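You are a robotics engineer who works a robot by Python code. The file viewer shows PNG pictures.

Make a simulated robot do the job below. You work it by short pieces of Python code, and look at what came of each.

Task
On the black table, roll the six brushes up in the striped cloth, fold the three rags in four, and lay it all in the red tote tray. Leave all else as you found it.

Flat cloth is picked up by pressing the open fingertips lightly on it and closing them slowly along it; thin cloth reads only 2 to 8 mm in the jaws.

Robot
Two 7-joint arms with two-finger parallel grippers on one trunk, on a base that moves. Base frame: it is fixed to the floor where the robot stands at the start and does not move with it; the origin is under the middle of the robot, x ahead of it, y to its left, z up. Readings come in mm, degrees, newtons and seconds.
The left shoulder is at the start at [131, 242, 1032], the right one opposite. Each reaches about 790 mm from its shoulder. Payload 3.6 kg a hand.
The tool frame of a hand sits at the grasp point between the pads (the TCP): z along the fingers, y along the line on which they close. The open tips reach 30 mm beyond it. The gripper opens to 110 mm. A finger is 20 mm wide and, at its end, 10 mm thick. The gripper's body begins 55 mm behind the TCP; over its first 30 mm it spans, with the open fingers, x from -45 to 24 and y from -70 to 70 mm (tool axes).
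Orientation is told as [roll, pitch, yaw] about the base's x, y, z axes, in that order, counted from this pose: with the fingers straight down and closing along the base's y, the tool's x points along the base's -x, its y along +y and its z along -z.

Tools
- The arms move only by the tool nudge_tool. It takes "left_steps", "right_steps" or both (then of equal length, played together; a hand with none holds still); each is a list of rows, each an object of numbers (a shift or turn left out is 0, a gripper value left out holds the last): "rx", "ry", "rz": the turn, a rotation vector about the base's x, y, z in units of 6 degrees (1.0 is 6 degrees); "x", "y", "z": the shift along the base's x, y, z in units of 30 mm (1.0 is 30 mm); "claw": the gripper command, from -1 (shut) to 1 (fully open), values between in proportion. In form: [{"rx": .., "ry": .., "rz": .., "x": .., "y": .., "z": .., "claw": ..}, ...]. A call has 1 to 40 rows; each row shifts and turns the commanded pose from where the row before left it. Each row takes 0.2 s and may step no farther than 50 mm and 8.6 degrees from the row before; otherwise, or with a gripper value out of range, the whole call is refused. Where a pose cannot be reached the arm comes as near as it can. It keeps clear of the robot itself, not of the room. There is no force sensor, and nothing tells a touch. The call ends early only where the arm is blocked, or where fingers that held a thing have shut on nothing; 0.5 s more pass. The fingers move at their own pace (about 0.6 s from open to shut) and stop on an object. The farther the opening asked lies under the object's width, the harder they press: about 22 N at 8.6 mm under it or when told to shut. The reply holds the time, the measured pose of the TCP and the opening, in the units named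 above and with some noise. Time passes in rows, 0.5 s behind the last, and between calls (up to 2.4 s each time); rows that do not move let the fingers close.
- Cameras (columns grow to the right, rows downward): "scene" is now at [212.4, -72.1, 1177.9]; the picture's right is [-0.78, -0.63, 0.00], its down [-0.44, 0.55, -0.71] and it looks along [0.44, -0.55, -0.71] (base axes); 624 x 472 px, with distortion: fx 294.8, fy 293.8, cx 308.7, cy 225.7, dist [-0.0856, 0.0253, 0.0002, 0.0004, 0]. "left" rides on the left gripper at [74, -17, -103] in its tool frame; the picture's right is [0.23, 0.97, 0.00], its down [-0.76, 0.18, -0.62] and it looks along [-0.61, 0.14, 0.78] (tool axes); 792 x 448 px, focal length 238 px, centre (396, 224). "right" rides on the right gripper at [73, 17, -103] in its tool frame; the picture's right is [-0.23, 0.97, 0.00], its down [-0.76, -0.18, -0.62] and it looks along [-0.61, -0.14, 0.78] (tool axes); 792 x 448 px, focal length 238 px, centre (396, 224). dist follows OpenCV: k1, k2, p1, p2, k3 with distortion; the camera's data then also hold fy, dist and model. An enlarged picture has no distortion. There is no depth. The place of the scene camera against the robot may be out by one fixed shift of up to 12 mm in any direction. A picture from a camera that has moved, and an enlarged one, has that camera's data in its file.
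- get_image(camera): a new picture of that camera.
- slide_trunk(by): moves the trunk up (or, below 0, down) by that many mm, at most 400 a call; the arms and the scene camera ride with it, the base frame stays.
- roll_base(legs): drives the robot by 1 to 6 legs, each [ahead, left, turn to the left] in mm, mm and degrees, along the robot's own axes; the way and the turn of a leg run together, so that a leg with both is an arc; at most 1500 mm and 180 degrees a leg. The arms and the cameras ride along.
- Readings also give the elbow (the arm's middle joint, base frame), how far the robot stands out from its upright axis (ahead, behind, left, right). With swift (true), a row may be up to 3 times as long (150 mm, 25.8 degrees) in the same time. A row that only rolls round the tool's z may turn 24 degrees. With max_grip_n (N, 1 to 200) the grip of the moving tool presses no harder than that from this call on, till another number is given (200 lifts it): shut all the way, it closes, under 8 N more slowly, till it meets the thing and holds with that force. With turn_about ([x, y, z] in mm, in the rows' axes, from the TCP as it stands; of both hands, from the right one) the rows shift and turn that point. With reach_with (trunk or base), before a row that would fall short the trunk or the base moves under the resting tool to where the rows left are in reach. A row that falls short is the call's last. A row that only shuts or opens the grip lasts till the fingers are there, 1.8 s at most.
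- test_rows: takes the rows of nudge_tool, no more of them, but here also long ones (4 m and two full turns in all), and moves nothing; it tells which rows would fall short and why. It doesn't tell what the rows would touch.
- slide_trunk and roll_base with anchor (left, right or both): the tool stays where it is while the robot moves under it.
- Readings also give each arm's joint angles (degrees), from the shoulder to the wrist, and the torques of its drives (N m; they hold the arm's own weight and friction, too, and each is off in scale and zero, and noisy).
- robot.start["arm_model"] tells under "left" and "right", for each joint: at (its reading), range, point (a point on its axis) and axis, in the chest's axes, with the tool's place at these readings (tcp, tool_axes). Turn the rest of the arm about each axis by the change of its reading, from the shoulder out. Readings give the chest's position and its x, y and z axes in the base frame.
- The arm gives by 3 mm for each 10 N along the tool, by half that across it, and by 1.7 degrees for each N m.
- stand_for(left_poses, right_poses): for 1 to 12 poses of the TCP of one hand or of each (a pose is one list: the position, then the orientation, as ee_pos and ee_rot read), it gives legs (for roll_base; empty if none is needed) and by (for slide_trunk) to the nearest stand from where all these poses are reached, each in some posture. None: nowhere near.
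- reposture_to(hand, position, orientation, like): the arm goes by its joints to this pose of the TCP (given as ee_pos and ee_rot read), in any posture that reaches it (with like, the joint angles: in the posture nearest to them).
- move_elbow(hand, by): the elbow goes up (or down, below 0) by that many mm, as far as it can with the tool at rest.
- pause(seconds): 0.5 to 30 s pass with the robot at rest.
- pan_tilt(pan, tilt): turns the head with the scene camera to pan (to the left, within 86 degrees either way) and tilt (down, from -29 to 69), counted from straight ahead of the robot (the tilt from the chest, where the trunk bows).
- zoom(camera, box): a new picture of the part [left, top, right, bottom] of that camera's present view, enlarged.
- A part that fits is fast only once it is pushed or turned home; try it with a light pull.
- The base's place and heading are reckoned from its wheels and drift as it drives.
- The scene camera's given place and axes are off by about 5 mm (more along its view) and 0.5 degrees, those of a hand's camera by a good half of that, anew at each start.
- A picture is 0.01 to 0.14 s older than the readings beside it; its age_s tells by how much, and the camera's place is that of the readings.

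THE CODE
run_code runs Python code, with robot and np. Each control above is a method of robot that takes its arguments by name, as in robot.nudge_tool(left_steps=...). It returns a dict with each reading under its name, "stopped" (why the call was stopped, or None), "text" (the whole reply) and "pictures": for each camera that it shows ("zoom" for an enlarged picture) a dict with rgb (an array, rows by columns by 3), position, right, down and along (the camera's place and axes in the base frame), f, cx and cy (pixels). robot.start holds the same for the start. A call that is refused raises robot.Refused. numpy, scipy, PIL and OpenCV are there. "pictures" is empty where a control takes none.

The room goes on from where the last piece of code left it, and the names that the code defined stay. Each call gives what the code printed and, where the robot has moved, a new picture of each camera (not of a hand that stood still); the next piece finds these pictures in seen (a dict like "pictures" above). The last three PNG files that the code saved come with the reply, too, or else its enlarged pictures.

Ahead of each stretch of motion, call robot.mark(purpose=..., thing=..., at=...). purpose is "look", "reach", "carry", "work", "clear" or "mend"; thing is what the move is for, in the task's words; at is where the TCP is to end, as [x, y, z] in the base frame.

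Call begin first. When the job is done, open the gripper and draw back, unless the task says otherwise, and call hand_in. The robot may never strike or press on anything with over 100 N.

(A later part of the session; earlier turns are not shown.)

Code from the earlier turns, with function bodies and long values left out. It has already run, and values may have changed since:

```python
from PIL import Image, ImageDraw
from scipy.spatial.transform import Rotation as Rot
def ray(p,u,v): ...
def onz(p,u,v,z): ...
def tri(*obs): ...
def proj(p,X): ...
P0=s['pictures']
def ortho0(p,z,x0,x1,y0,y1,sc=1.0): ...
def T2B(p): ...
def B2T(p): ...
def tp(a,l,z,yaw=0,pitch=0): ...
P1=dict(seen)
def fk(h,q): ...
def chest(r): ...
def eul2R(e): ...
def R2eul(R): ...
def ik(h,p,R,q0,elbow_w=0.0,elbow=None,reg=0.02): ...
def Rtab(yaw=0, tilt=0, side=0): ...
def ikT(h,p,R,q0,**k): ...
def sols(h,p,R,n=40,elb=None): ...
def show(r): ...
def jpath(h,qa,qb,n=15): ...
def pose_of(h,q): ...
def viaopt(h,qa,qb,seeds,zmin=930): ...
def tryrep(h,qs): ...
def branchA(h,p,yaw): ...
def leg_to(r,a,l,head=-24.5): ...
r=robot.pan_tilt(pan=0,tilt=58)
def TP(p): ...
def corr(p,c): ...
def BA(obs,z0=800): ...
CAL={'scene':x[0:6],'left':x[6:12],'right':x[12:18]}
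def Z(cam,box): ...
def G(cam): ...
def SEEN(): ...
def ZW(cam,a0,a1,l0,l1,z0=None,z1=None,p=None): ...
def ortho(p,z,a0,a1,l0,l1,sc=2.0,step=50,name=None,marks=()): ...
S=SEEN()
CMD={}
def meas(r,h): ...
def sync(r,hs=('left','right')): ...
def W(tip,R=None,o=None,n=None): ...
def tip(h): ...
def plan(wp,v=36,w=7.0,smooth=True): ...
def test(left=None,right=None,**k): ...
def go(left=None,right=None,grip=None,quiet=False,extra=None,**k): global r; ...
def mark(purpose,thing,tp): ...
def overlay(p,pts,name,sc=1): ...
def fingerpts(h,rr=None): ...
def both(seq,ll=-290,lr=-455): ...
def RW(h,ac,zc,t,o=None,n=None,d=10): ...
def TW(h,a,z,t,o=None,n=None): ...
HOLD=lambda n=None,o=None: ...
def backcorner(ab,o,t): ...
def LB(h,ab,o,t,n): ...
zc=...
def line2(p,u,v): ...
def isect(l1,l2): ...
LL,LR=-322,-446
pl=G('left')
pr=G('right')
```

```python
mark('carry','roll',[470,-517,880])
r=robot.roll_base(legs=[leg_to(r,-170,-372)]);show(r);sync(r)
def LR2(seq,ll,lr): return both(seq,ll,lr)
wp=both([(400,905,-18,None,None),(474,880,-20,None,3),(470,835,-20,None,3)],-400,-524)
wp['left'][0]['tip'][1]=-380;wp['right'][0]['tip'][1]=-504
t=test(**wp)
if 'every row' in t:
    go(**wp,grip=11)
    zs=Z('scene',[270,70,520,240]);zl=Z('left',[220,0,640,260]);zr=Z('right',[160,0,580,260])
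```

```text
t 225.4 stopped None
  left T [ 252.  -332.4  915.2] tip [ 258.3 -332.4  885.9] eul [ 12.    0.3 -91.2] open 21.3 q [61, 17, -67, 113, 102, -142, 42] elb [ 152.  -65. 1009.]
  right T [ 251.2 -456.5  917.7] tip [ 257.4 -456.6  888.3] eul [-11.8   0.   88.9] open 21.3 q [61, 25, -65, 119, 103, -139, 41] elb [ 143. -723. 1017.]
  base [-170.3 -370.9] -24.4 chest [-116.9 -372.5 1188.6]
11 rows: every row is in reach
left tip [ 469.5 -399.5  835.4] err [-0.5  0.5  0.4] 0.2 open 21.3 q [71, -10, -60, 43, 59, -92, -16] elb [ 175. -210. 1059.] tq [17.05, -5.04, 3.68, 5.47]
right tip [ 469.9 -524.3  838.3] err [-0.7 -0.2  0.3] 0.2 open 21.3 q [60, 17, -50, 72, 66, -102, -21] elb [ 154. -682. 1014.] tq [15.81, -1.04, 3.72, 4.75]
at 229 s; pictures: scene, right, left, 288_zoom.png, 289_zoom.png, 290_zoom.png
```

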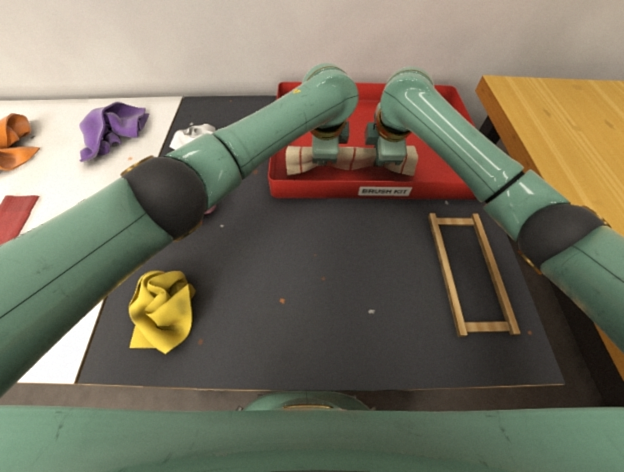

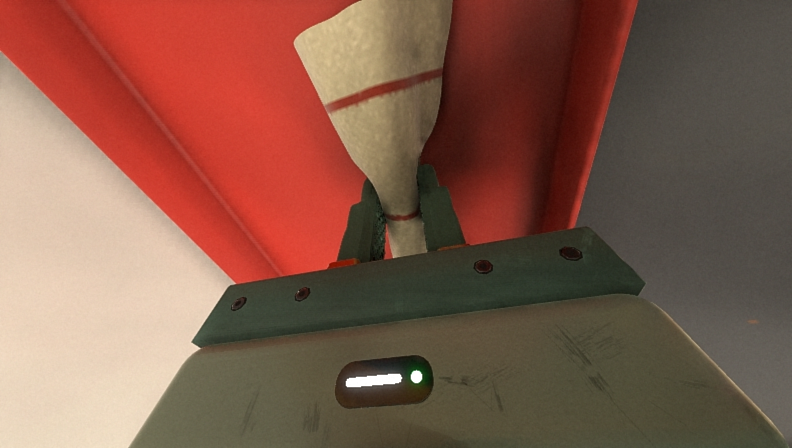

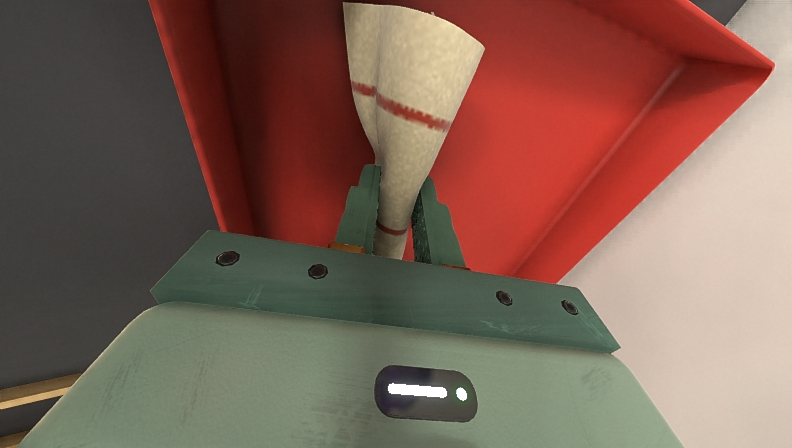

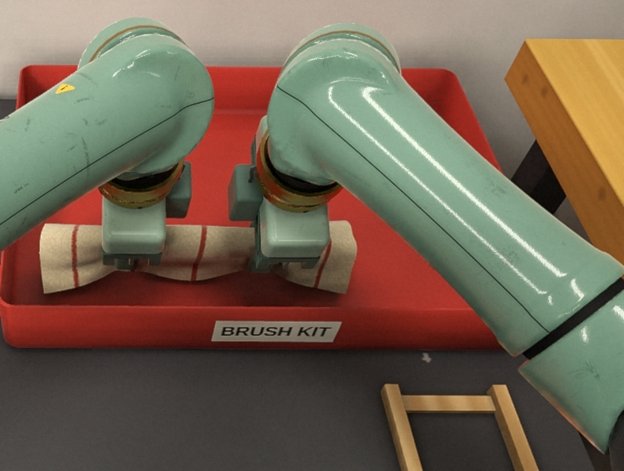

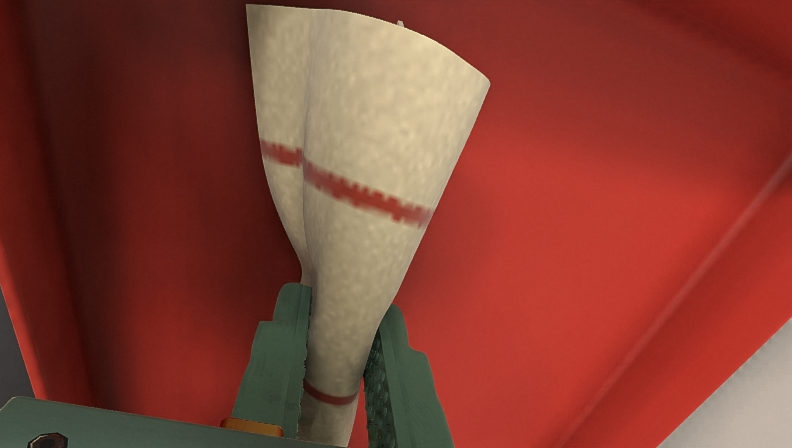

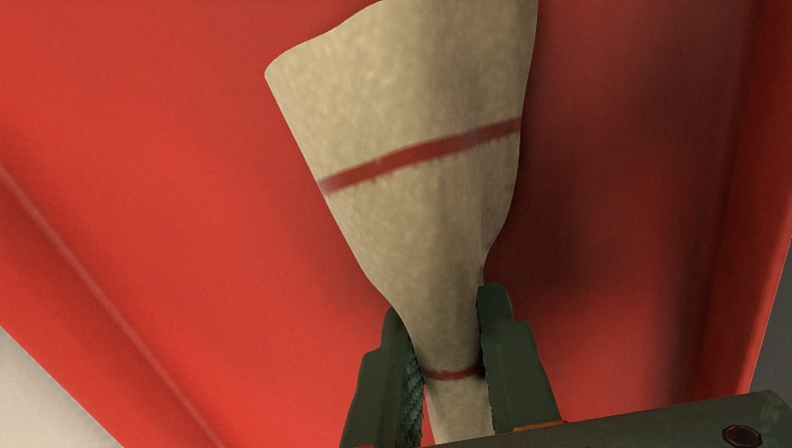

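```python
LL,LR=-400,-524
wp=both([(463,821,-20,None,2),(450,811,-20,None,3)],LL,LR);t=test(**wp)
mark('carry','roll',[450,-524,814])
go(**wp,grip=11)
for h in CMD: CMD[h][2]=21
mark('clear','roll',[400,-524,900])
go(**both([(443,813,-15,43,4),(436,850,-10,None,3),(420,893,-10,None,2)],LL,LR),grip=200,quiet=True)
mark('reach','yellow rag',[150,-150,930])
wp=dict(left=[W([310,-300,925],Rtab(-80,-5),40),W([230,-235,930],Rtab(-70,0),30)],right=[W([340,-540,925],Rtab(90,-5),40),W([270,-520,930],Rtab(90,0),30)])
test(**wp);go(**wp)
zs=Z('scene',[265,110,445,215]);zy=Z('scene',[105,250,225,370]);zl=G('left')
```

```text
5 rows: every row is in reach
left tip [ 449.  -399.3  811.8] err [-1.1  0.6  0.8] 0.2 open 21.3 q [66, -8, -61, 50, 57, -93, -12] elb [ 167. -198. 1035.] tq [15.95, -5.32, 4.0, 4.59]
right tip [ 449.9 -524.2  815.8] err [-0.7 -0.1  1.7] 0.4 open 21.3 q [56, 19, -50, 76, 64, -100, -19] elb [ 140. -693.  999.] tq [13.59, -0.34, 3.16, 3.73]
8 rows: every row is in reach
left tip [ 229.6 -234.8  929.7] err [-0.5  0.2 -0.3] 0.1 open 30.0 q [72, 36, -68, 121, 124, -134, 58] elb [ 145.   33. 1080.] tq [12.15, 0.12, 6.13, 2.0]
right tip [ 268.6 -519.9  930.5] err [-1.6  0.2  0.5] 0.5 open 29.6 q [71, 35, -63, 113, 124, -138, 33] elb [ 147. -771. 1072.] tq [13.36, 1.03, 4.85, 2.18]
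at 234 s; pictures: scene, right, left, 297_zoom.png, 298_zoom.png
```

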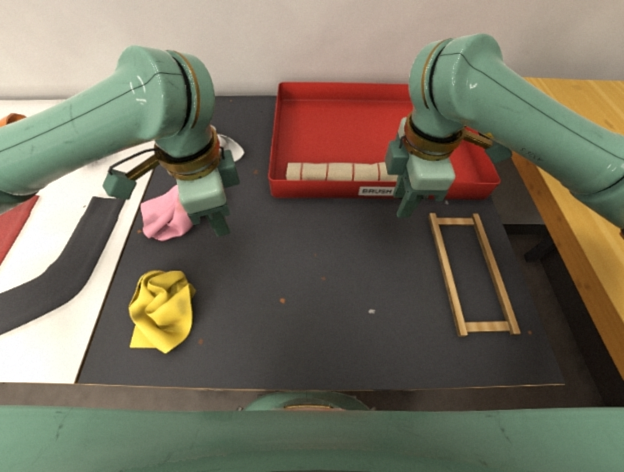

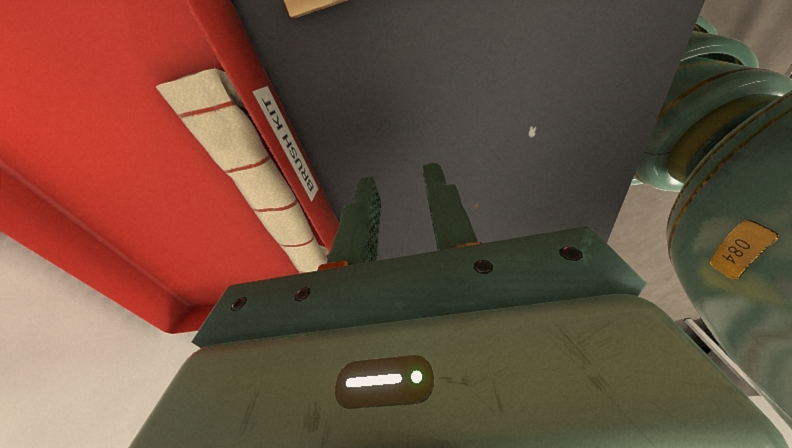

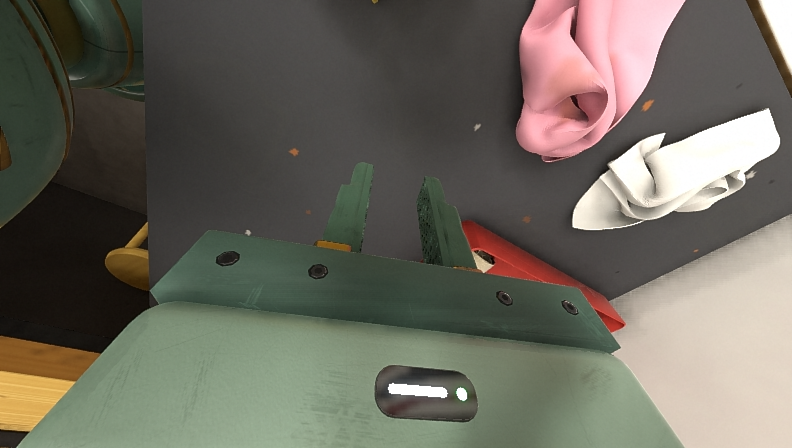

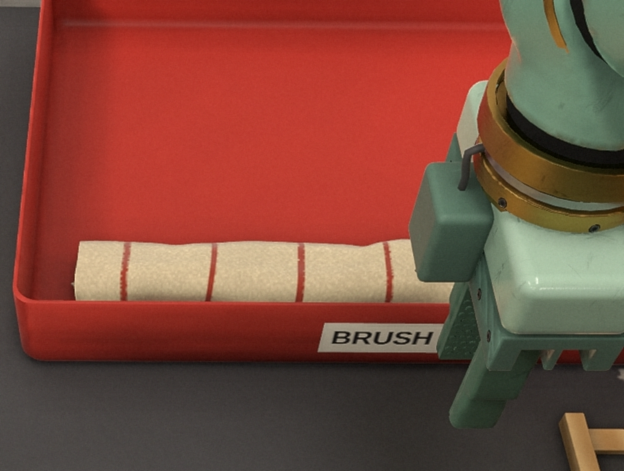

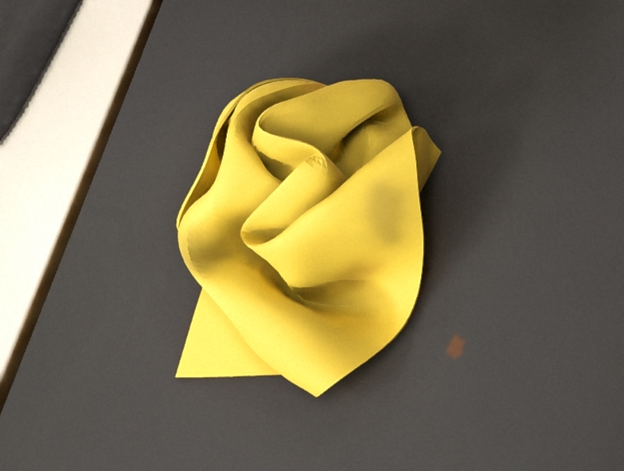

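```python
zy=Z('scene',[118,262,212,358])
Image.fromarray(zy['rgb']).resize((1248,942),Image.LANCZOS).save('a.png')
Image.fromarray(S['left']['rgb'][0:180,250:470]).resize((1100,900),Image.LANCZOS).save('b.png')
zt=Z('right',[140,50,340,280]);Image.fromarray(zt['rgb']).save('c.png')
```

```text
at 234 s; pictures: a.png, b.png, c.png
```

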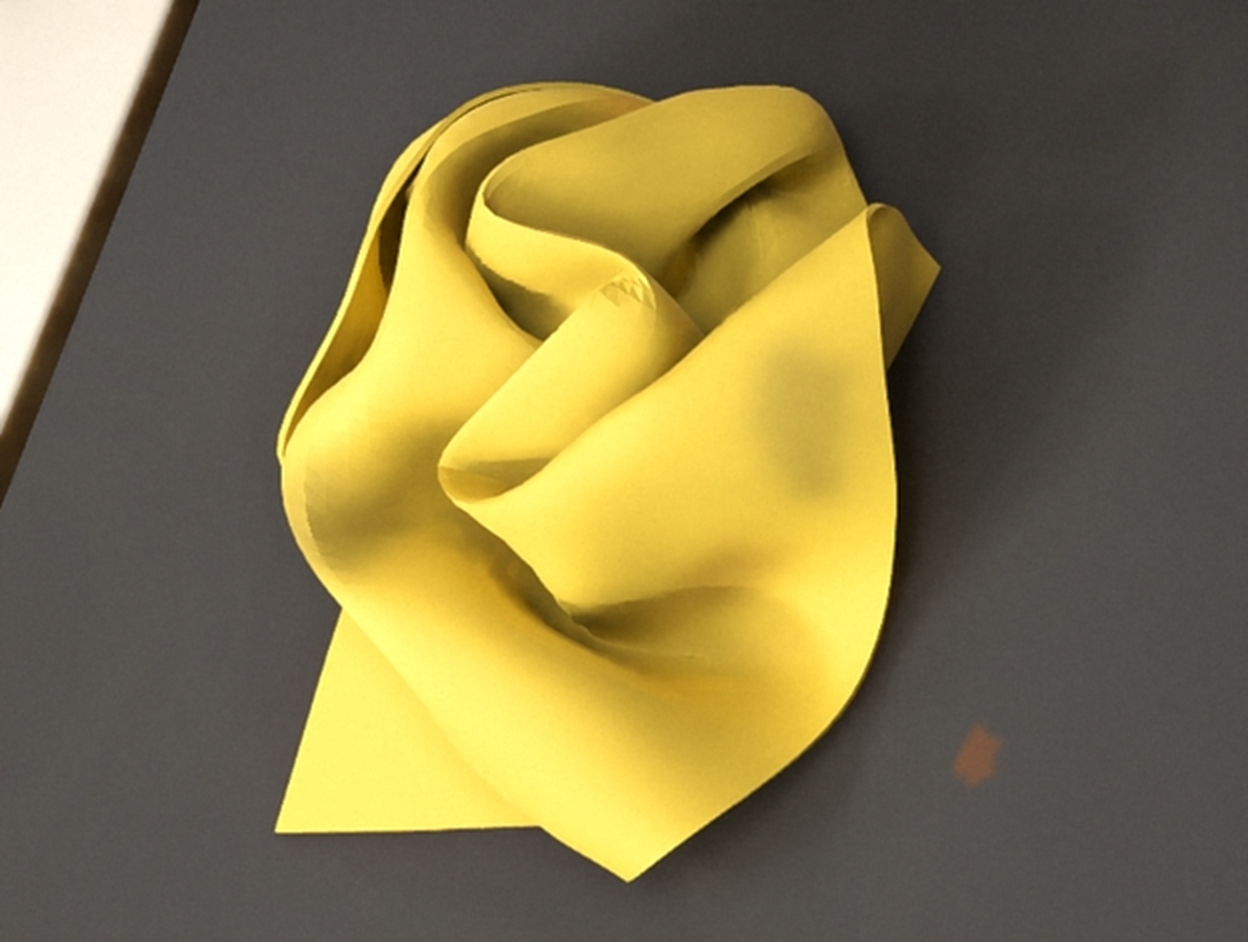

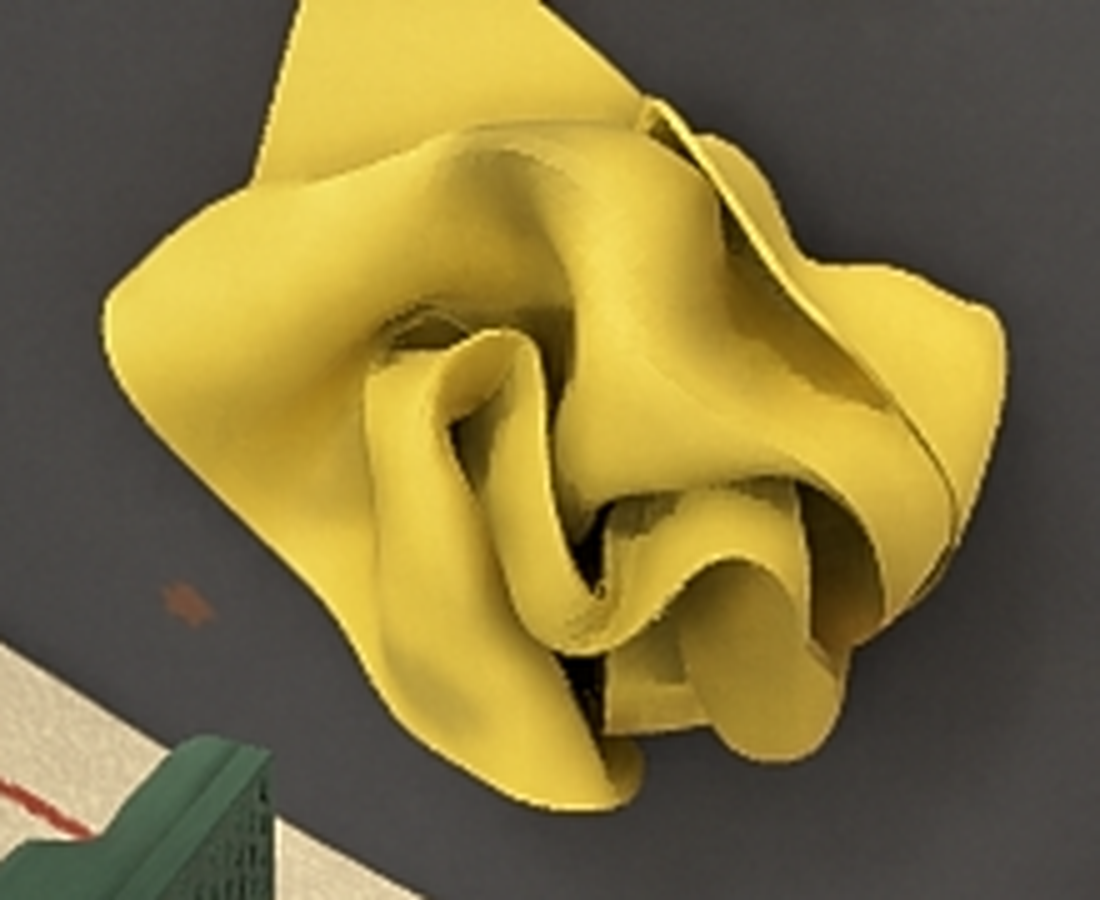

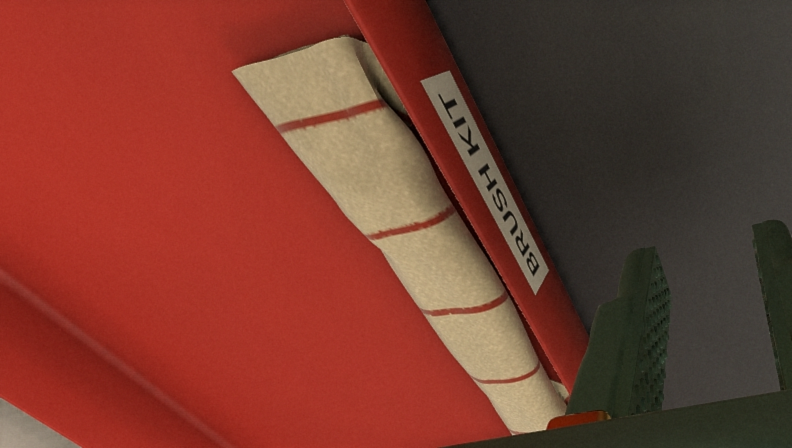

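```python
zc0=corr(zc,CAL['scene'])
print('A',onz(zy,138,416,798))
print('C',tri((zy,436,103),(S['left'],250+605/5,808/5),(zc0,178,209)))
print('B',tri((zy,315,440),(S['left'],250+105/5,320/5),(zc0,127,339)))
print('D',onz(zy,470,133,798),onz(zc0,189,224,798),tri((zy,470,133),(zc0,189,224)))
PL0=corr(TP(P0['left']),CAL['left']);PL1=corr(TP(P1['left']),CAL['left'])
print(proj(PL1,onz(zy,470,133,798)),proj(S['left'],onz(zy,470,133,798)))
Image.fromarray(PL1['rgb'][85:185,275:375]).resize((800,800),Image.LANCZOS).save('a.png')
for yaw,t in [(-90,0),(-45,0),(0,0),(0,15),(-120,0)]:
    print(yaw,t,end=' ');test(left=[W([100,-100,860],Rtab(yaw,t)),W([75,-82,830]),W([75,-82,797])])
for yaw in (90,45,135):
    print(yaw,end=' ');test(right=[W([175,-190,880],Rtab(yaw)),W([175,-170,810])])
```

```text
Traceback (most recent call last):
  File "code72", line 2, in <module>
    zc0=corr(zc,CAL['scene'])
  File "code17", line 4, in corr
    q=dict(p);A=np.array([p['right'],p['down'],p['along']]).T
TypeError: 'int' object is not iterable
at 234 s; pictures: none, as the robot has not moved
```

```python
print('A',onz(zy,138,416,798))
print('C',tri((zy,436,103),(S['left'],250+605/5,808/5)))
print('B',tri((zy,315,440),(S['left'],250+105/5,320/5)))
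print('D',onz(zy,470,133,798))
PL0=corr(TP(P0['left']),CAL['left']);PL1=corr(TP(P1['left']),CAL['left'])
print(proj(PL1,onz(zy,470,133,798)),proj(S['left'],onz(zy,470,133,798)))
Image.fromarray(PL1['rgb'][85:185,275:375]).resize((800,800),Image.LANCZOS).save('a.png')
for yaw,t in [(-90,0),(-45,0),(0,0),(0,15),(-120,0)]:
    print(yaw,t,end=' ');test(left=[W([100,-100,860],Rtab(yaw,t)),W([75,-82,830]),W([75,-82,797])])
for yaw in (90,45,135):
    print(yaw,end=' ');test(right=[W([175,-190,880],Rtab(yaw)),W([175,-170,810])])
```

```text
A [ 59.8 -70.1 798. ]
C (array([ 161.6, -163.8,  834.4]), [0.8, 0.8])
B (array([  51.2, -143.4,  816. ]), [1.1, 1.1])
D [ 164.  -164.2  798. ]
[294.9 136. ] [376.  149.6]
-90 0 9 rows: left hand would fall short: row 5, 6, 7 (row 5: joint 4 at its end (1 is at the shoulder); short by 19.0 mm and 2.0 degrees; another posture of the arm reaches the last pose; with reach_with the robot looks for a place from which the rows are in reach)
-45 0 9 rows: left hand would fall short: row 5, 6, 7 (row 5: joint 4 at its end (1 is at the shoulder); short by 18.0 mm and 3.0 degrees; another posture of the arm reaches the last pose; with reach_with the robot looks for a place from which the rows are in reach)
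0 0 13 rows: left hand would fall short: row 8, 9, 10, 11 (row 8: joint 4 at its end (1 is at the shoulder); short by 6.0 mm and 2.0 degrees; another posture of the arm reaches the last pose; with reach_with the robot looks for a place from which the rows are in reach)
0 15 14 rows: every row is in reach
-120 0 11 rows: left hand would fall short: row 7, 8, 9 (row 7: joint 4 at its end (1 is at the shoulder); short by 23.0 mm and 6.0 degrees; another posture of the arm reaches the last pose; with reach_with the robot looks for a place from which the rows are in reach)
90 15 rows: right hand would fall short: row 6, 7, 8, 9, 10, 11, 12, 13, 14, 15 (row 6: the arm would meet the other arm; short by 23.0 mm and 0.0 degrees; no clear posture reaches the last pose from here; it does with the base 71.0 mm ahead and 71.0 to the left; it does with the tool turned by [10.0, -28.0, 0.0] degrees about the base axes; with reach_with the robot looks for a place from which the rows are in reach)
45 15 rows: right hand would fall short: row 6, 7, 8, 9, 10, 11, 12, 13, 14, 15 (row 6: the arm would meet the other arm; short by 23.0 mm and 3.0 degrees; no clear posture reaches the last pose from here; it does with the base 71.0 mm ahead and 71.0 to the left; it does with the tool turned by [10.0, -28.0, 0.0] degrees about the base axes; with reach_with the robot looks for a place from which the rows are in reach)
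135 15 rows: right hand would fall short: row 6, 7, 8, 9, 10, 11, 12, 13, 14, 15 (row 6: the arm would meet the other arm; short by 22.0 mm and 3.0 degrees; no clear posture reaches the last pose from here; it does with the base 71.0 mm ahead and 71.0 to the left; it does with the tool turned by [10.0, -28.0, 0.0] degrees about the base axes; with reach_with the robot looks for a place from which the rows are in reach)
at 234 s; pictures: scene, a.png
```

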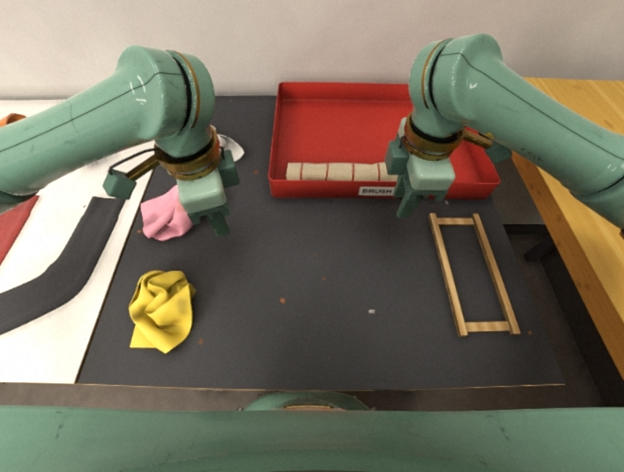

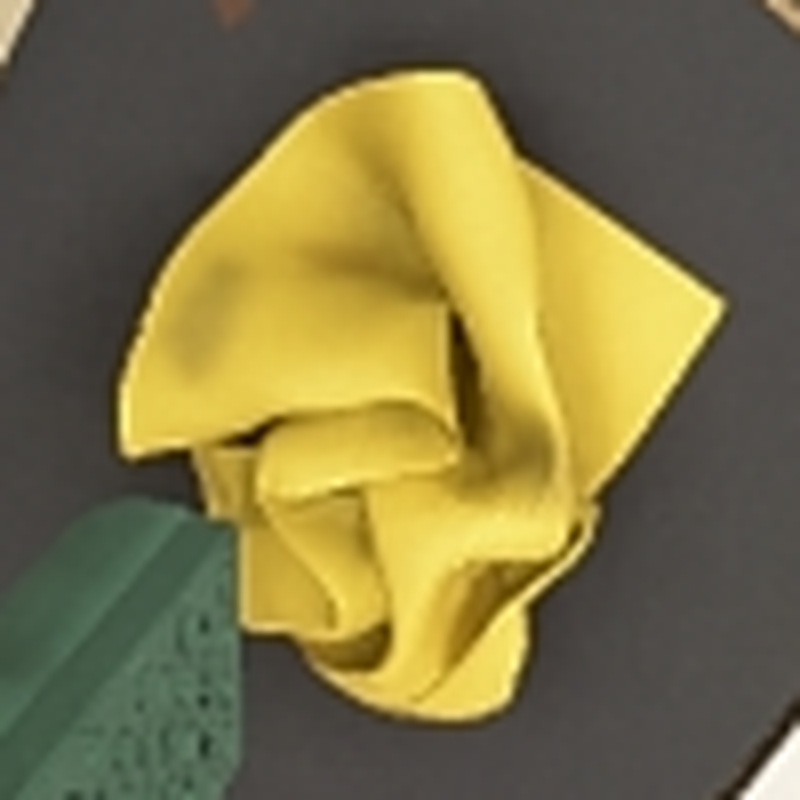

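```python
def RY(yaw,lean=0):
    "yaw, then lean of the hand's top away from its camera side (about the closing axis)"
    return Rtab(yaw)@Rot.from_euler('y',lean,degrees=True).as_matrix()
print(RY(-45,15)[:,2]*10)
wp=dict(left=[W([140,-150,890],RY(-55,12),26),W([80,-86,848],RY(-45,20),22),W([75,-84,822],RY(-45,10),22)])
t=test(**wp);test(left=wp['left']+[W([75,-85,796],RY(-45,3))])
if 'every row' in t:
    mark('reach','yellow rag',[75,-84,822])
    go(**wp)
    zl=Z('left',[280,40,520,260]);ortho(zl,798,30,150,-150,-30,6,step=10,name='a.png')
```

```text
[-1.8  1.8 -9.7]
9 rows: every row is in reach
10 rows: every row is in reach
left tip [ 74.4 -83.3 822. ] err [-0.6  0.6 -0. ] 0.2 open 23.2 q [48, 70, -74, 142, 96, -113, 64] elb [  -8.  153. 1088.] tq [5.4, 5.61, 4.47, 3.64]
at 236 s; pictures: scene, left, a.png
```

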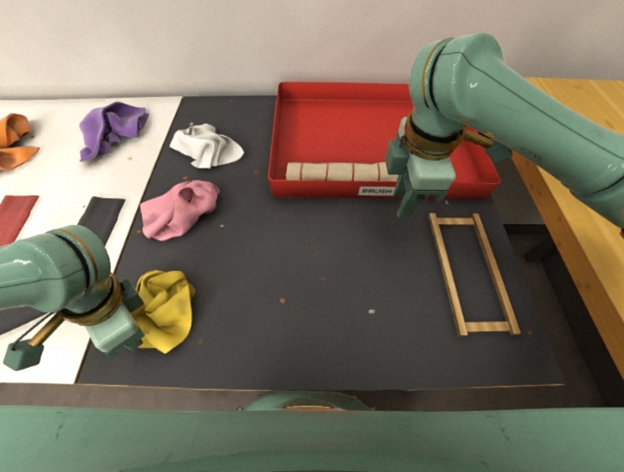

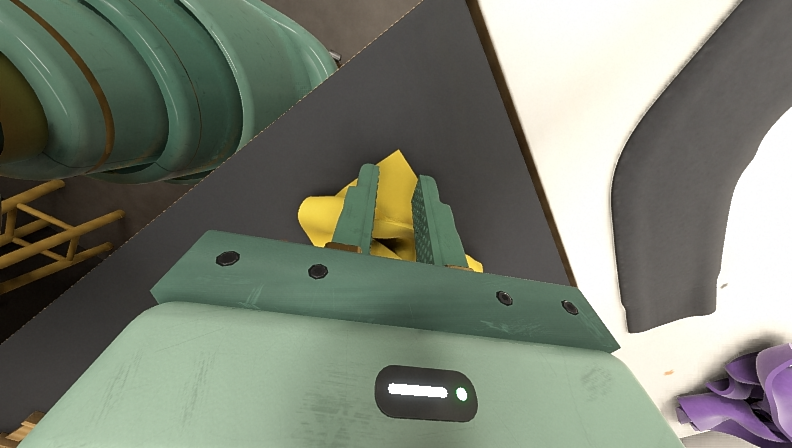

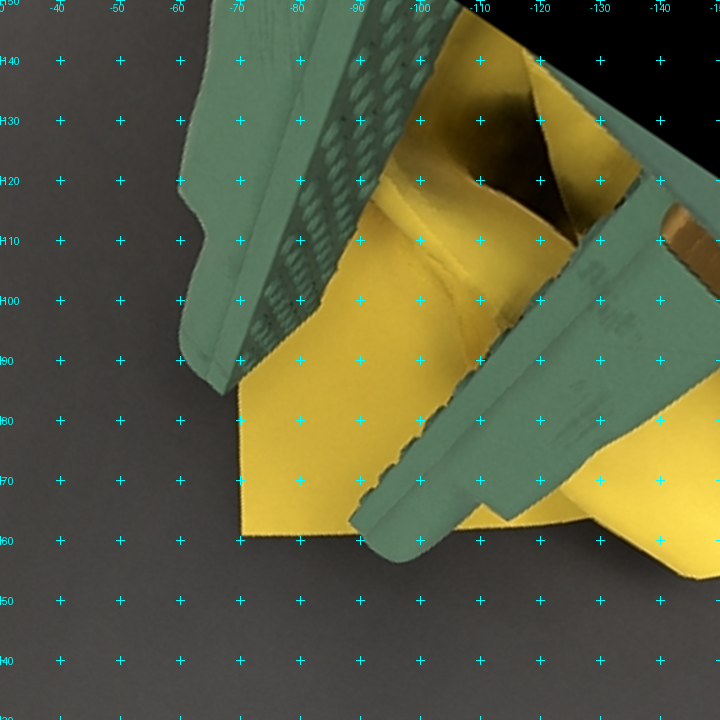

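```python
mark('reach','yellow rag',[76,-85,796])
go(left=[W([77,-85,796],RY(-45,2),22,4)])
go(left=[W(None,o=4,n=6),HOLD(2,0)],smooth=False)
zl=Z('left',[300,80,500,260])
for p,R in [([230,-330,1130],RY(-45,-30)),([250,-350,1130],RY(-45,-45)),([300,-420,1120],RY(-45,-45)),([300,-420,1120],RY(-45,-25))]:
    test(left=[W([100,-110,850],RY(-45,15)),W([190,-220,960],RY(-45,0)),W(p,R),W([230,-360,960],RY(-45,-20)),W([120,-240,800],RY(-45,0))])
```

```text
left tip [ 76.4 -85.  800.1] err [-0.7  0.1  4.1] 0.2 open 20.5 q [40, 75, -73, 143, 79, -96, 53] elb [ -36.  163. 1098.] tq [3.09, 5.97, 2.65, 2.41]
left tip [ 76.5 -85.4 800.2] err [-0.7 -0.4  4.2] 0.5 open 0.0 q [40, 75, -73, 143, 78, -95, 53] elb [ -36.  164. 1098.] tq [2.76, 6.36, 2.39, 1.92]
25 rows: every row is in reach
26 rows: every row is in reach
28 rows: every row is in reach
28 rows: every row is in reach
at 240 s; pictures: scene, left, 319_zoom.png
```

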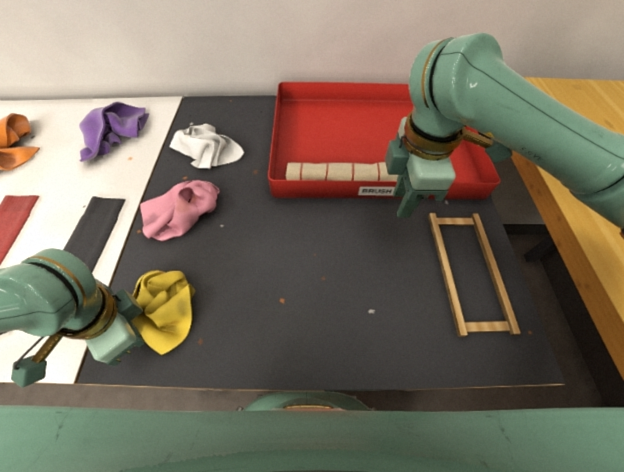

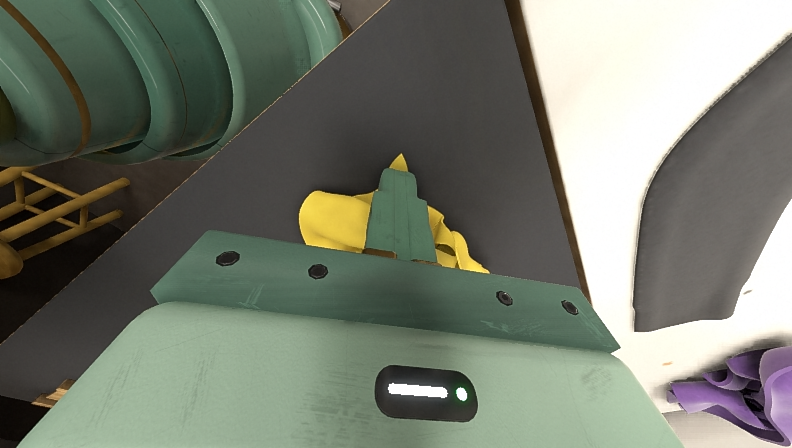

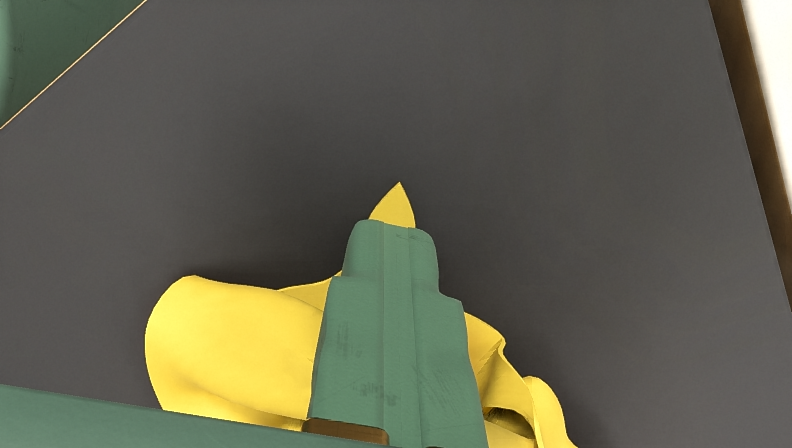

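```python
mark('carry','yellow rag',[78,-87,820])
go(left=[W([77,-86,820],RY(-45,8),n=3)])
zl=Z('left',[300,80,500,260])
```

```text
left tip [ 76.2 -85.7 821. ] err [-0.9  0.4  1. ] 0.4 open 0.0 q [46, 71, -73, 143, 93, -110, 62] elb [ -15.  155. 1090.] tq [5.97, 5.95, 4.3, 3.64]
at 241 s; pictures: scene, left, 326_zoom.png
```

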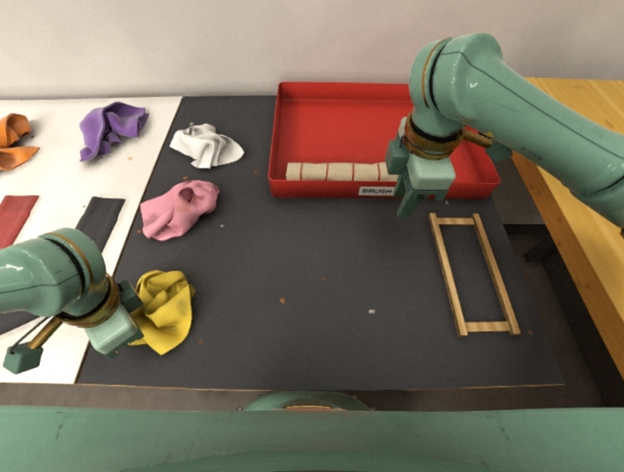

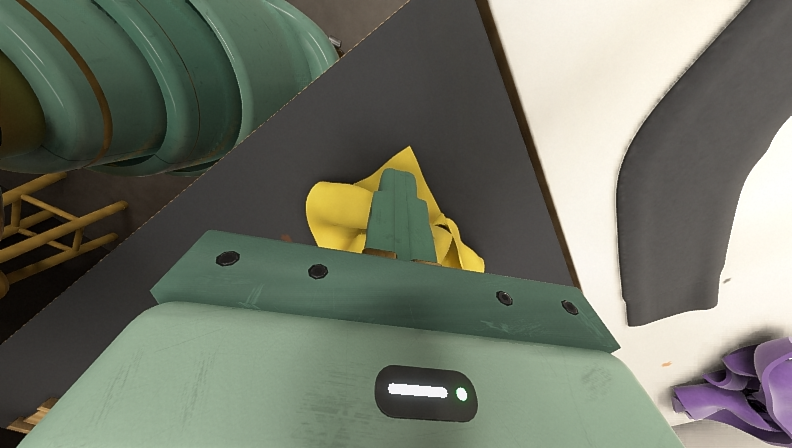

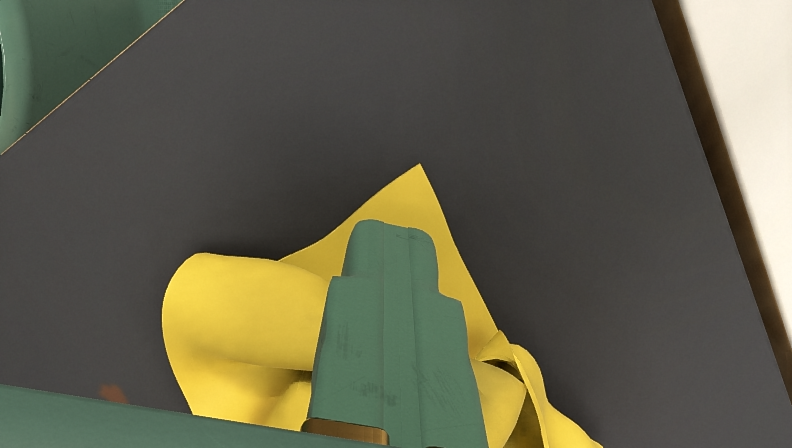

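```python
print(onz(zl,420,164,799))
mark('mend','yellow rag',[84,-90,798])
go(left=[W([84,-90,816],RY(-45,4),34,3),W([84,-90,798],RY(-45,1),34,3)])
go(left=[W(None,o=4,n=9),HOLD(2,0)],smooth=False)
zl=Z('left',[300,80,500,260])
```

```text
[ 65.1 -65.2 799. ]
left tip [ 83.  -90.  800.5] err [-1.   0.   2.5] 0.1 open 34.2 q [40, 74, -72, 142, 79, -96, 53] elb [ -33.  161. 1094.] tq [4.02, 6.03, 3.93, 2.81]
left tip [ 83.4 -89.8 800.3] err [-0.6  0.2  2.3] 0.1 open 2.3 q [40, 74, -72, 142, 79, -96, 53] elb [ -33.  161. 1094.] tq [4.48, 6.1, 3.82, 2.85]
at 256 s; pictures: scene, left, 330_zoom.png
```

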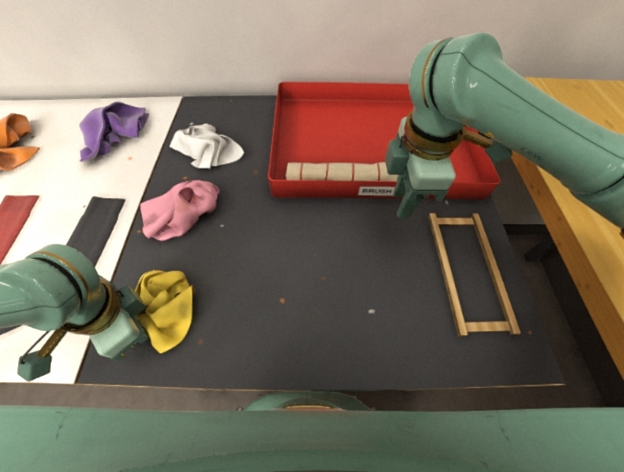

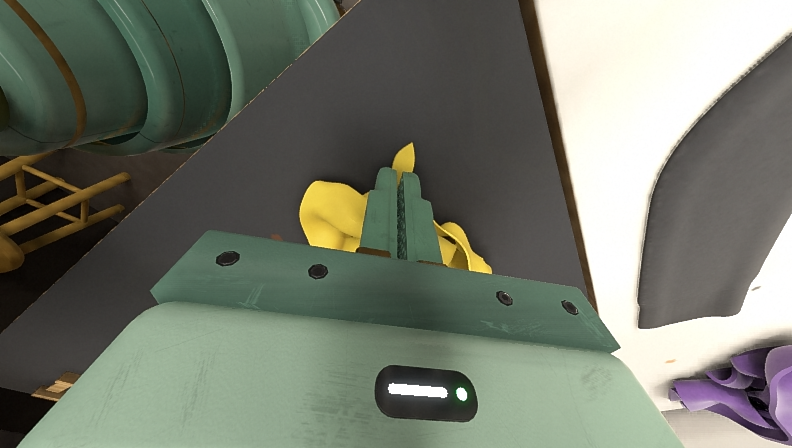

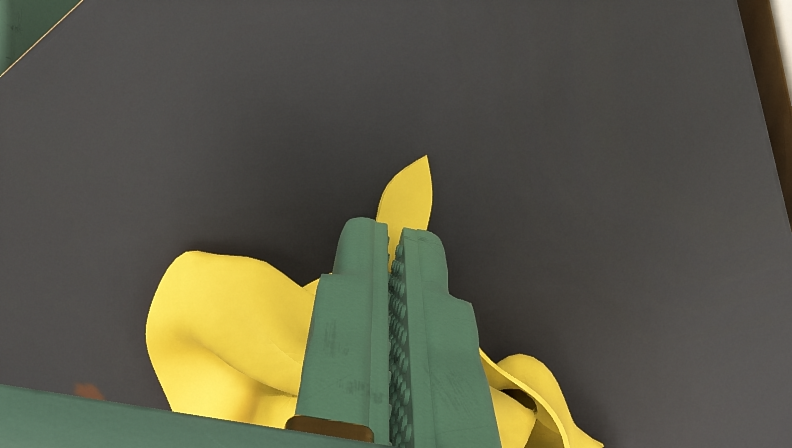

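```python
wp=dict(left=[W([95,-105,845],RY(-45,14)),W([180,-210,985],RY(-45,0)),W([300,-370,1125],RY(-45,-30))])
t=test(**wp)
if 'every row' in t:
    mark('carry','yellow rag',[300,-370,1125])
    go(**wp)
    zs=G('scene');zr=Z('right',[250,100,650,330])
```

```text
15 rows: every row is in reach
left tip [ 299.7 -369.9 1125.6] err [-0.1  0.1  0.6] 0.3 open 2.3 q [90, 19, -55, 112, 117, -125, 83] elb [ 202.  -50. 1160.] tq [13.02, -0.24, 6.66, 0.4]
at 260 s; pictures: scene, left, 335_zoom.png
```

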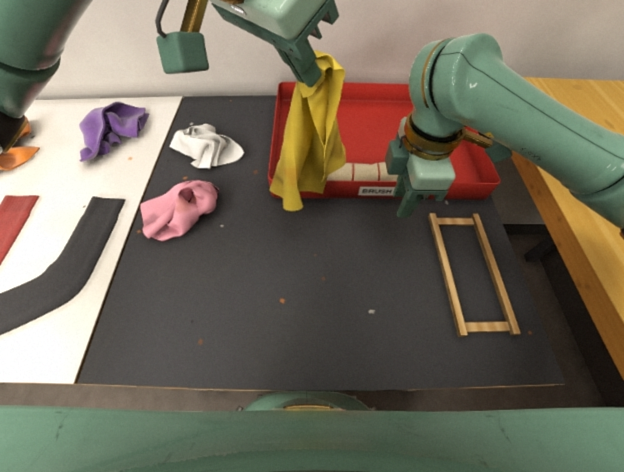

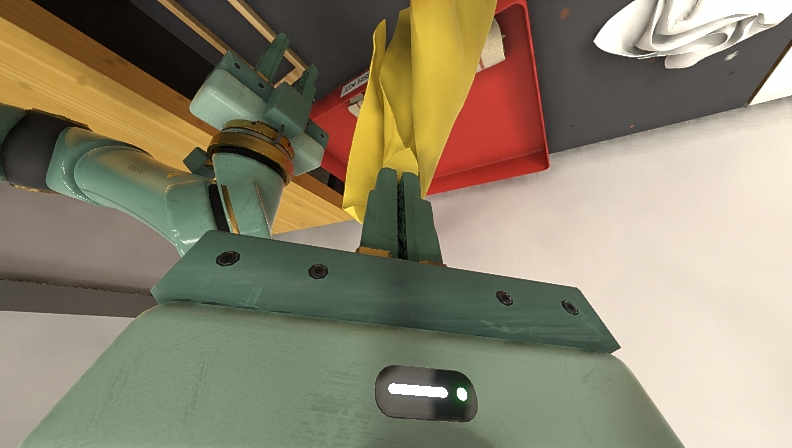

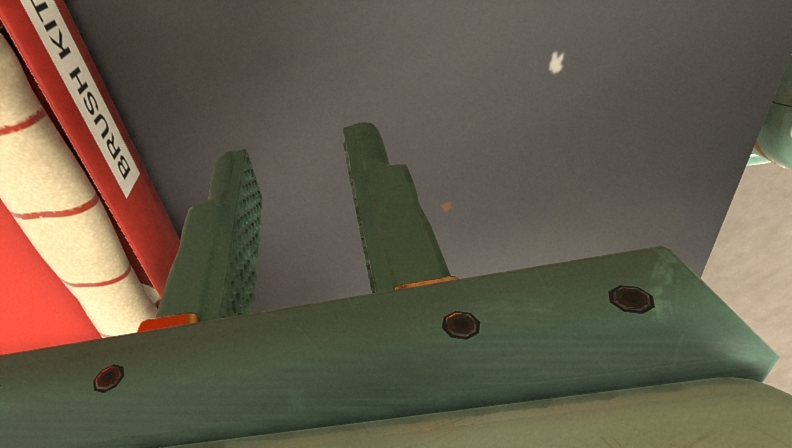

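```python
zs=Z('scene',[235,40,385,220]);Image.fromarray(zs['rgb']).resize((1248,942),Image.LANCZOS).save('a.png');zl=Z('left',[280,0,560,240]);Image.fromarray(zl['rgb']).save('b.png')
```

```text
at 263 s; pictures: a.png, b.png
```

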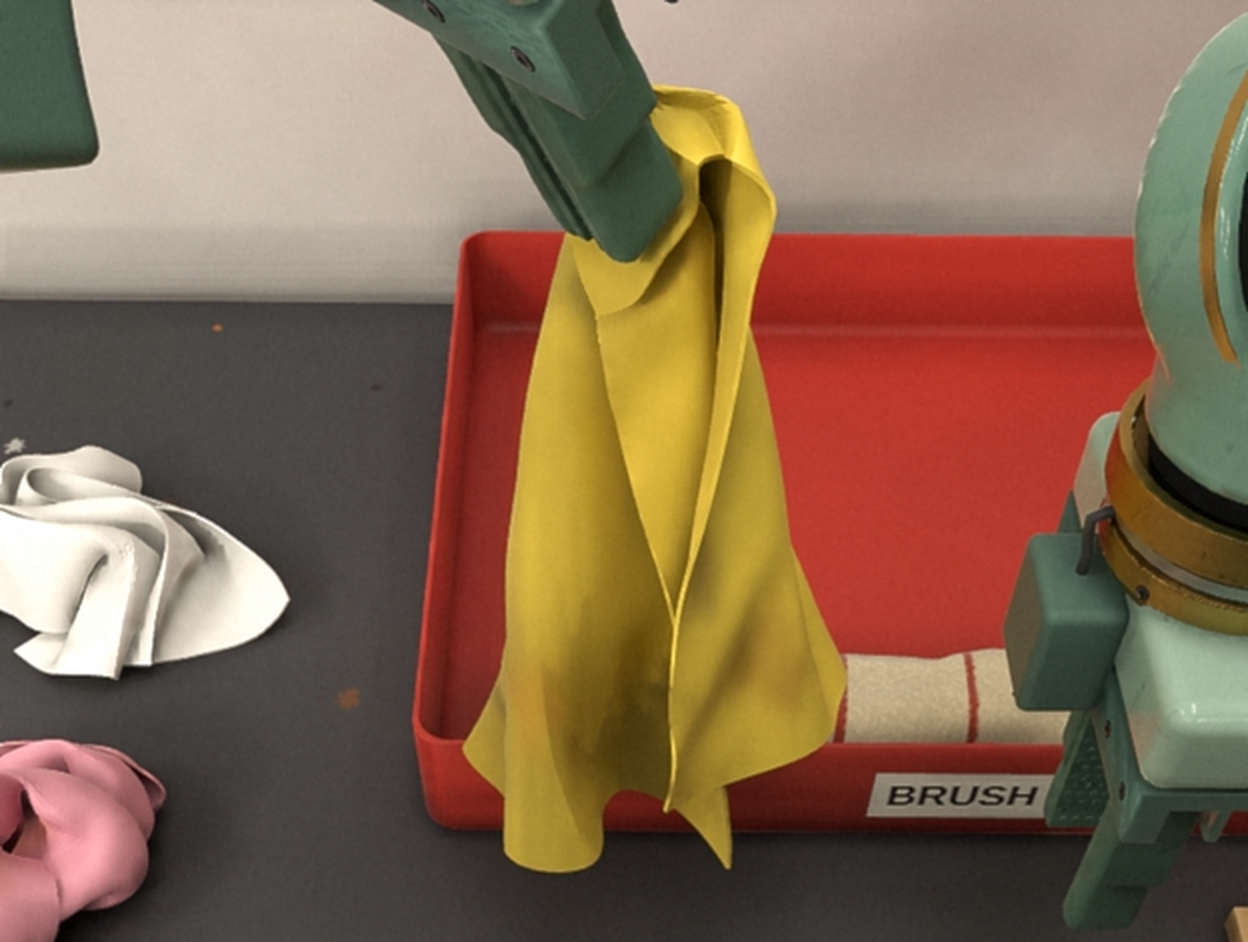

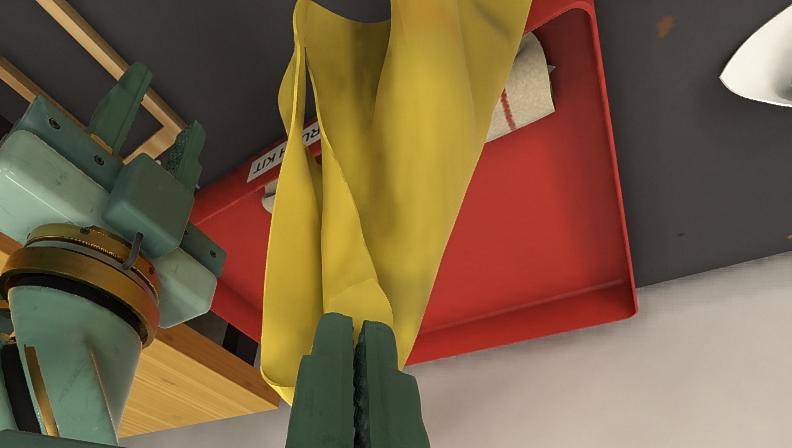

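```python
wp=dict(left=[W([305,-440,1118],RY(-45,-30)),W([255,-385,1025],RY(-45,-25)),W([175,-295,905],RY(-45,-10)),W([112,-222,822],RY(-45,0)),W([98,-206,806],RY(-45,0),n=2)],
        right=[W([215,-600,925],Rtab(80),34),HOLD(),HOLD(),W([170,-540,900],Rtab(70)),HOLD()])
t=test(**wp)
if 'every row' in t:
    mark('work','yellow rag',[98,-206,806])
    go(**wp)
    zs=Z('scene',[190,190,400,370]);zl=G('left');zr=G('right')
```

```text
18 rows: every row is in reach
left tip [  96.7 -206.4  806.5] err [-1.3 -0.5  0.5] 0.1 open 2.3 q [48, 47, -79, 139, 89, -120, 82] elb [  55.   79. 1012.] tq [6.94, 2.65, 4.0, 4.47]
right tip [ 169.  -540.4  900.9] err [-1.  -0.3  0.9] 0.2 open 33.4 q [65, 45, -68, 135, 118, -131, 60] elb [ 107. -816. 1063.] tq [10.11, 1.77, 4.47, 2.03]
at 269 s; pictures: scene, right, left, 341_zoom.png
```

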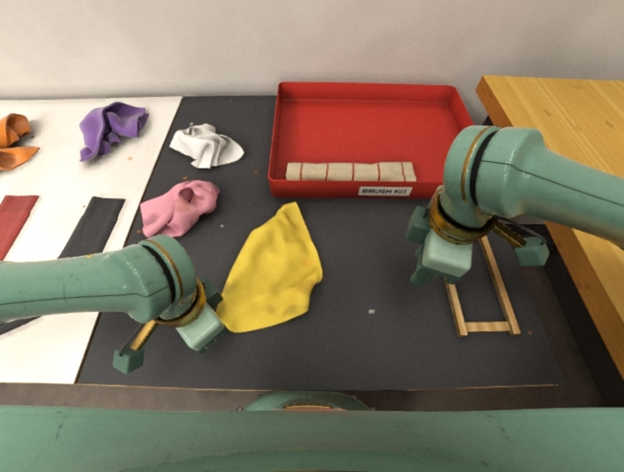

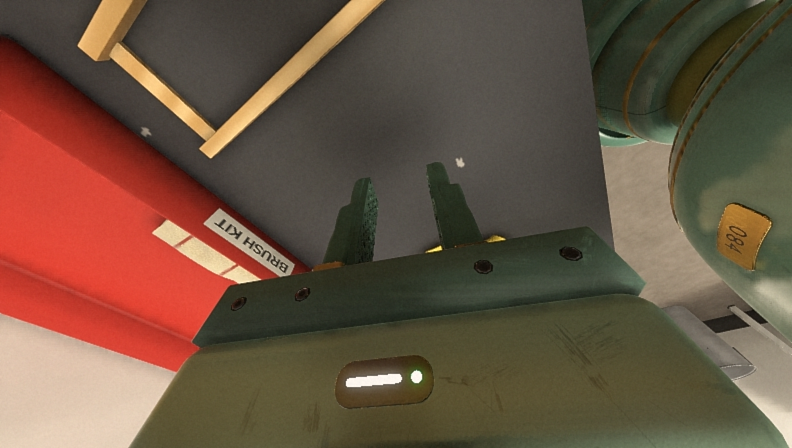

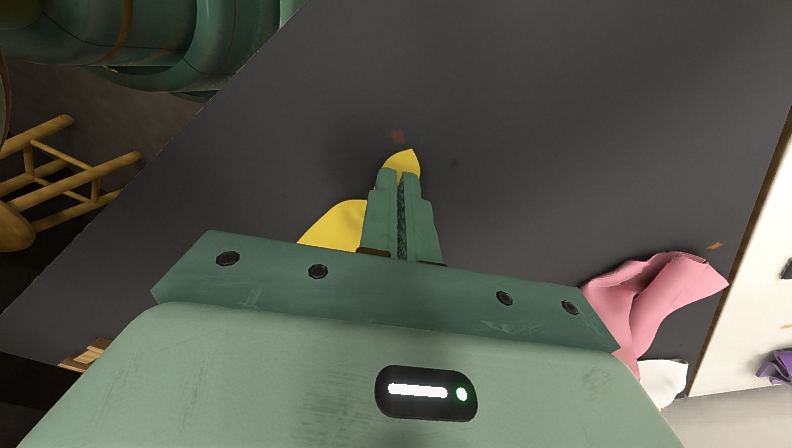

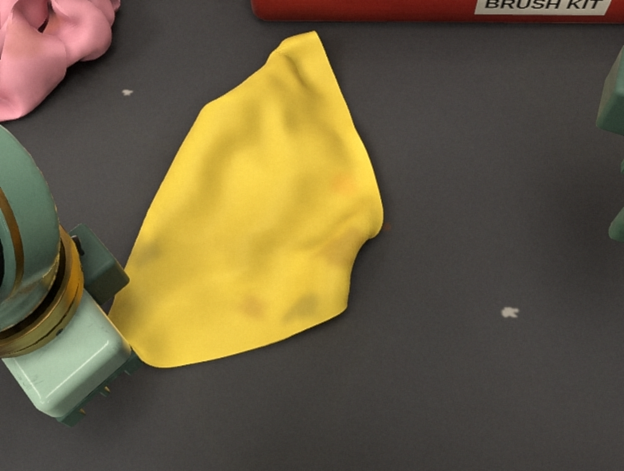

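```python
z1=Z('scene',[250,192,345,270]);z2=Z('scene',[240,255,340,340])
Image.fromarray(z1['rgb']).resize((1040,785),Image.LANCZOS).save('a.png');Image.fromarray(z2['rgb']).resize((1040,785),Image.LANCZOS).save('b.png')
ortho(zs,800,40,390,-480,-150,2.5,name='c.png')
```

```text
at 269 s; pictures: a.png, b.png, c.png
```

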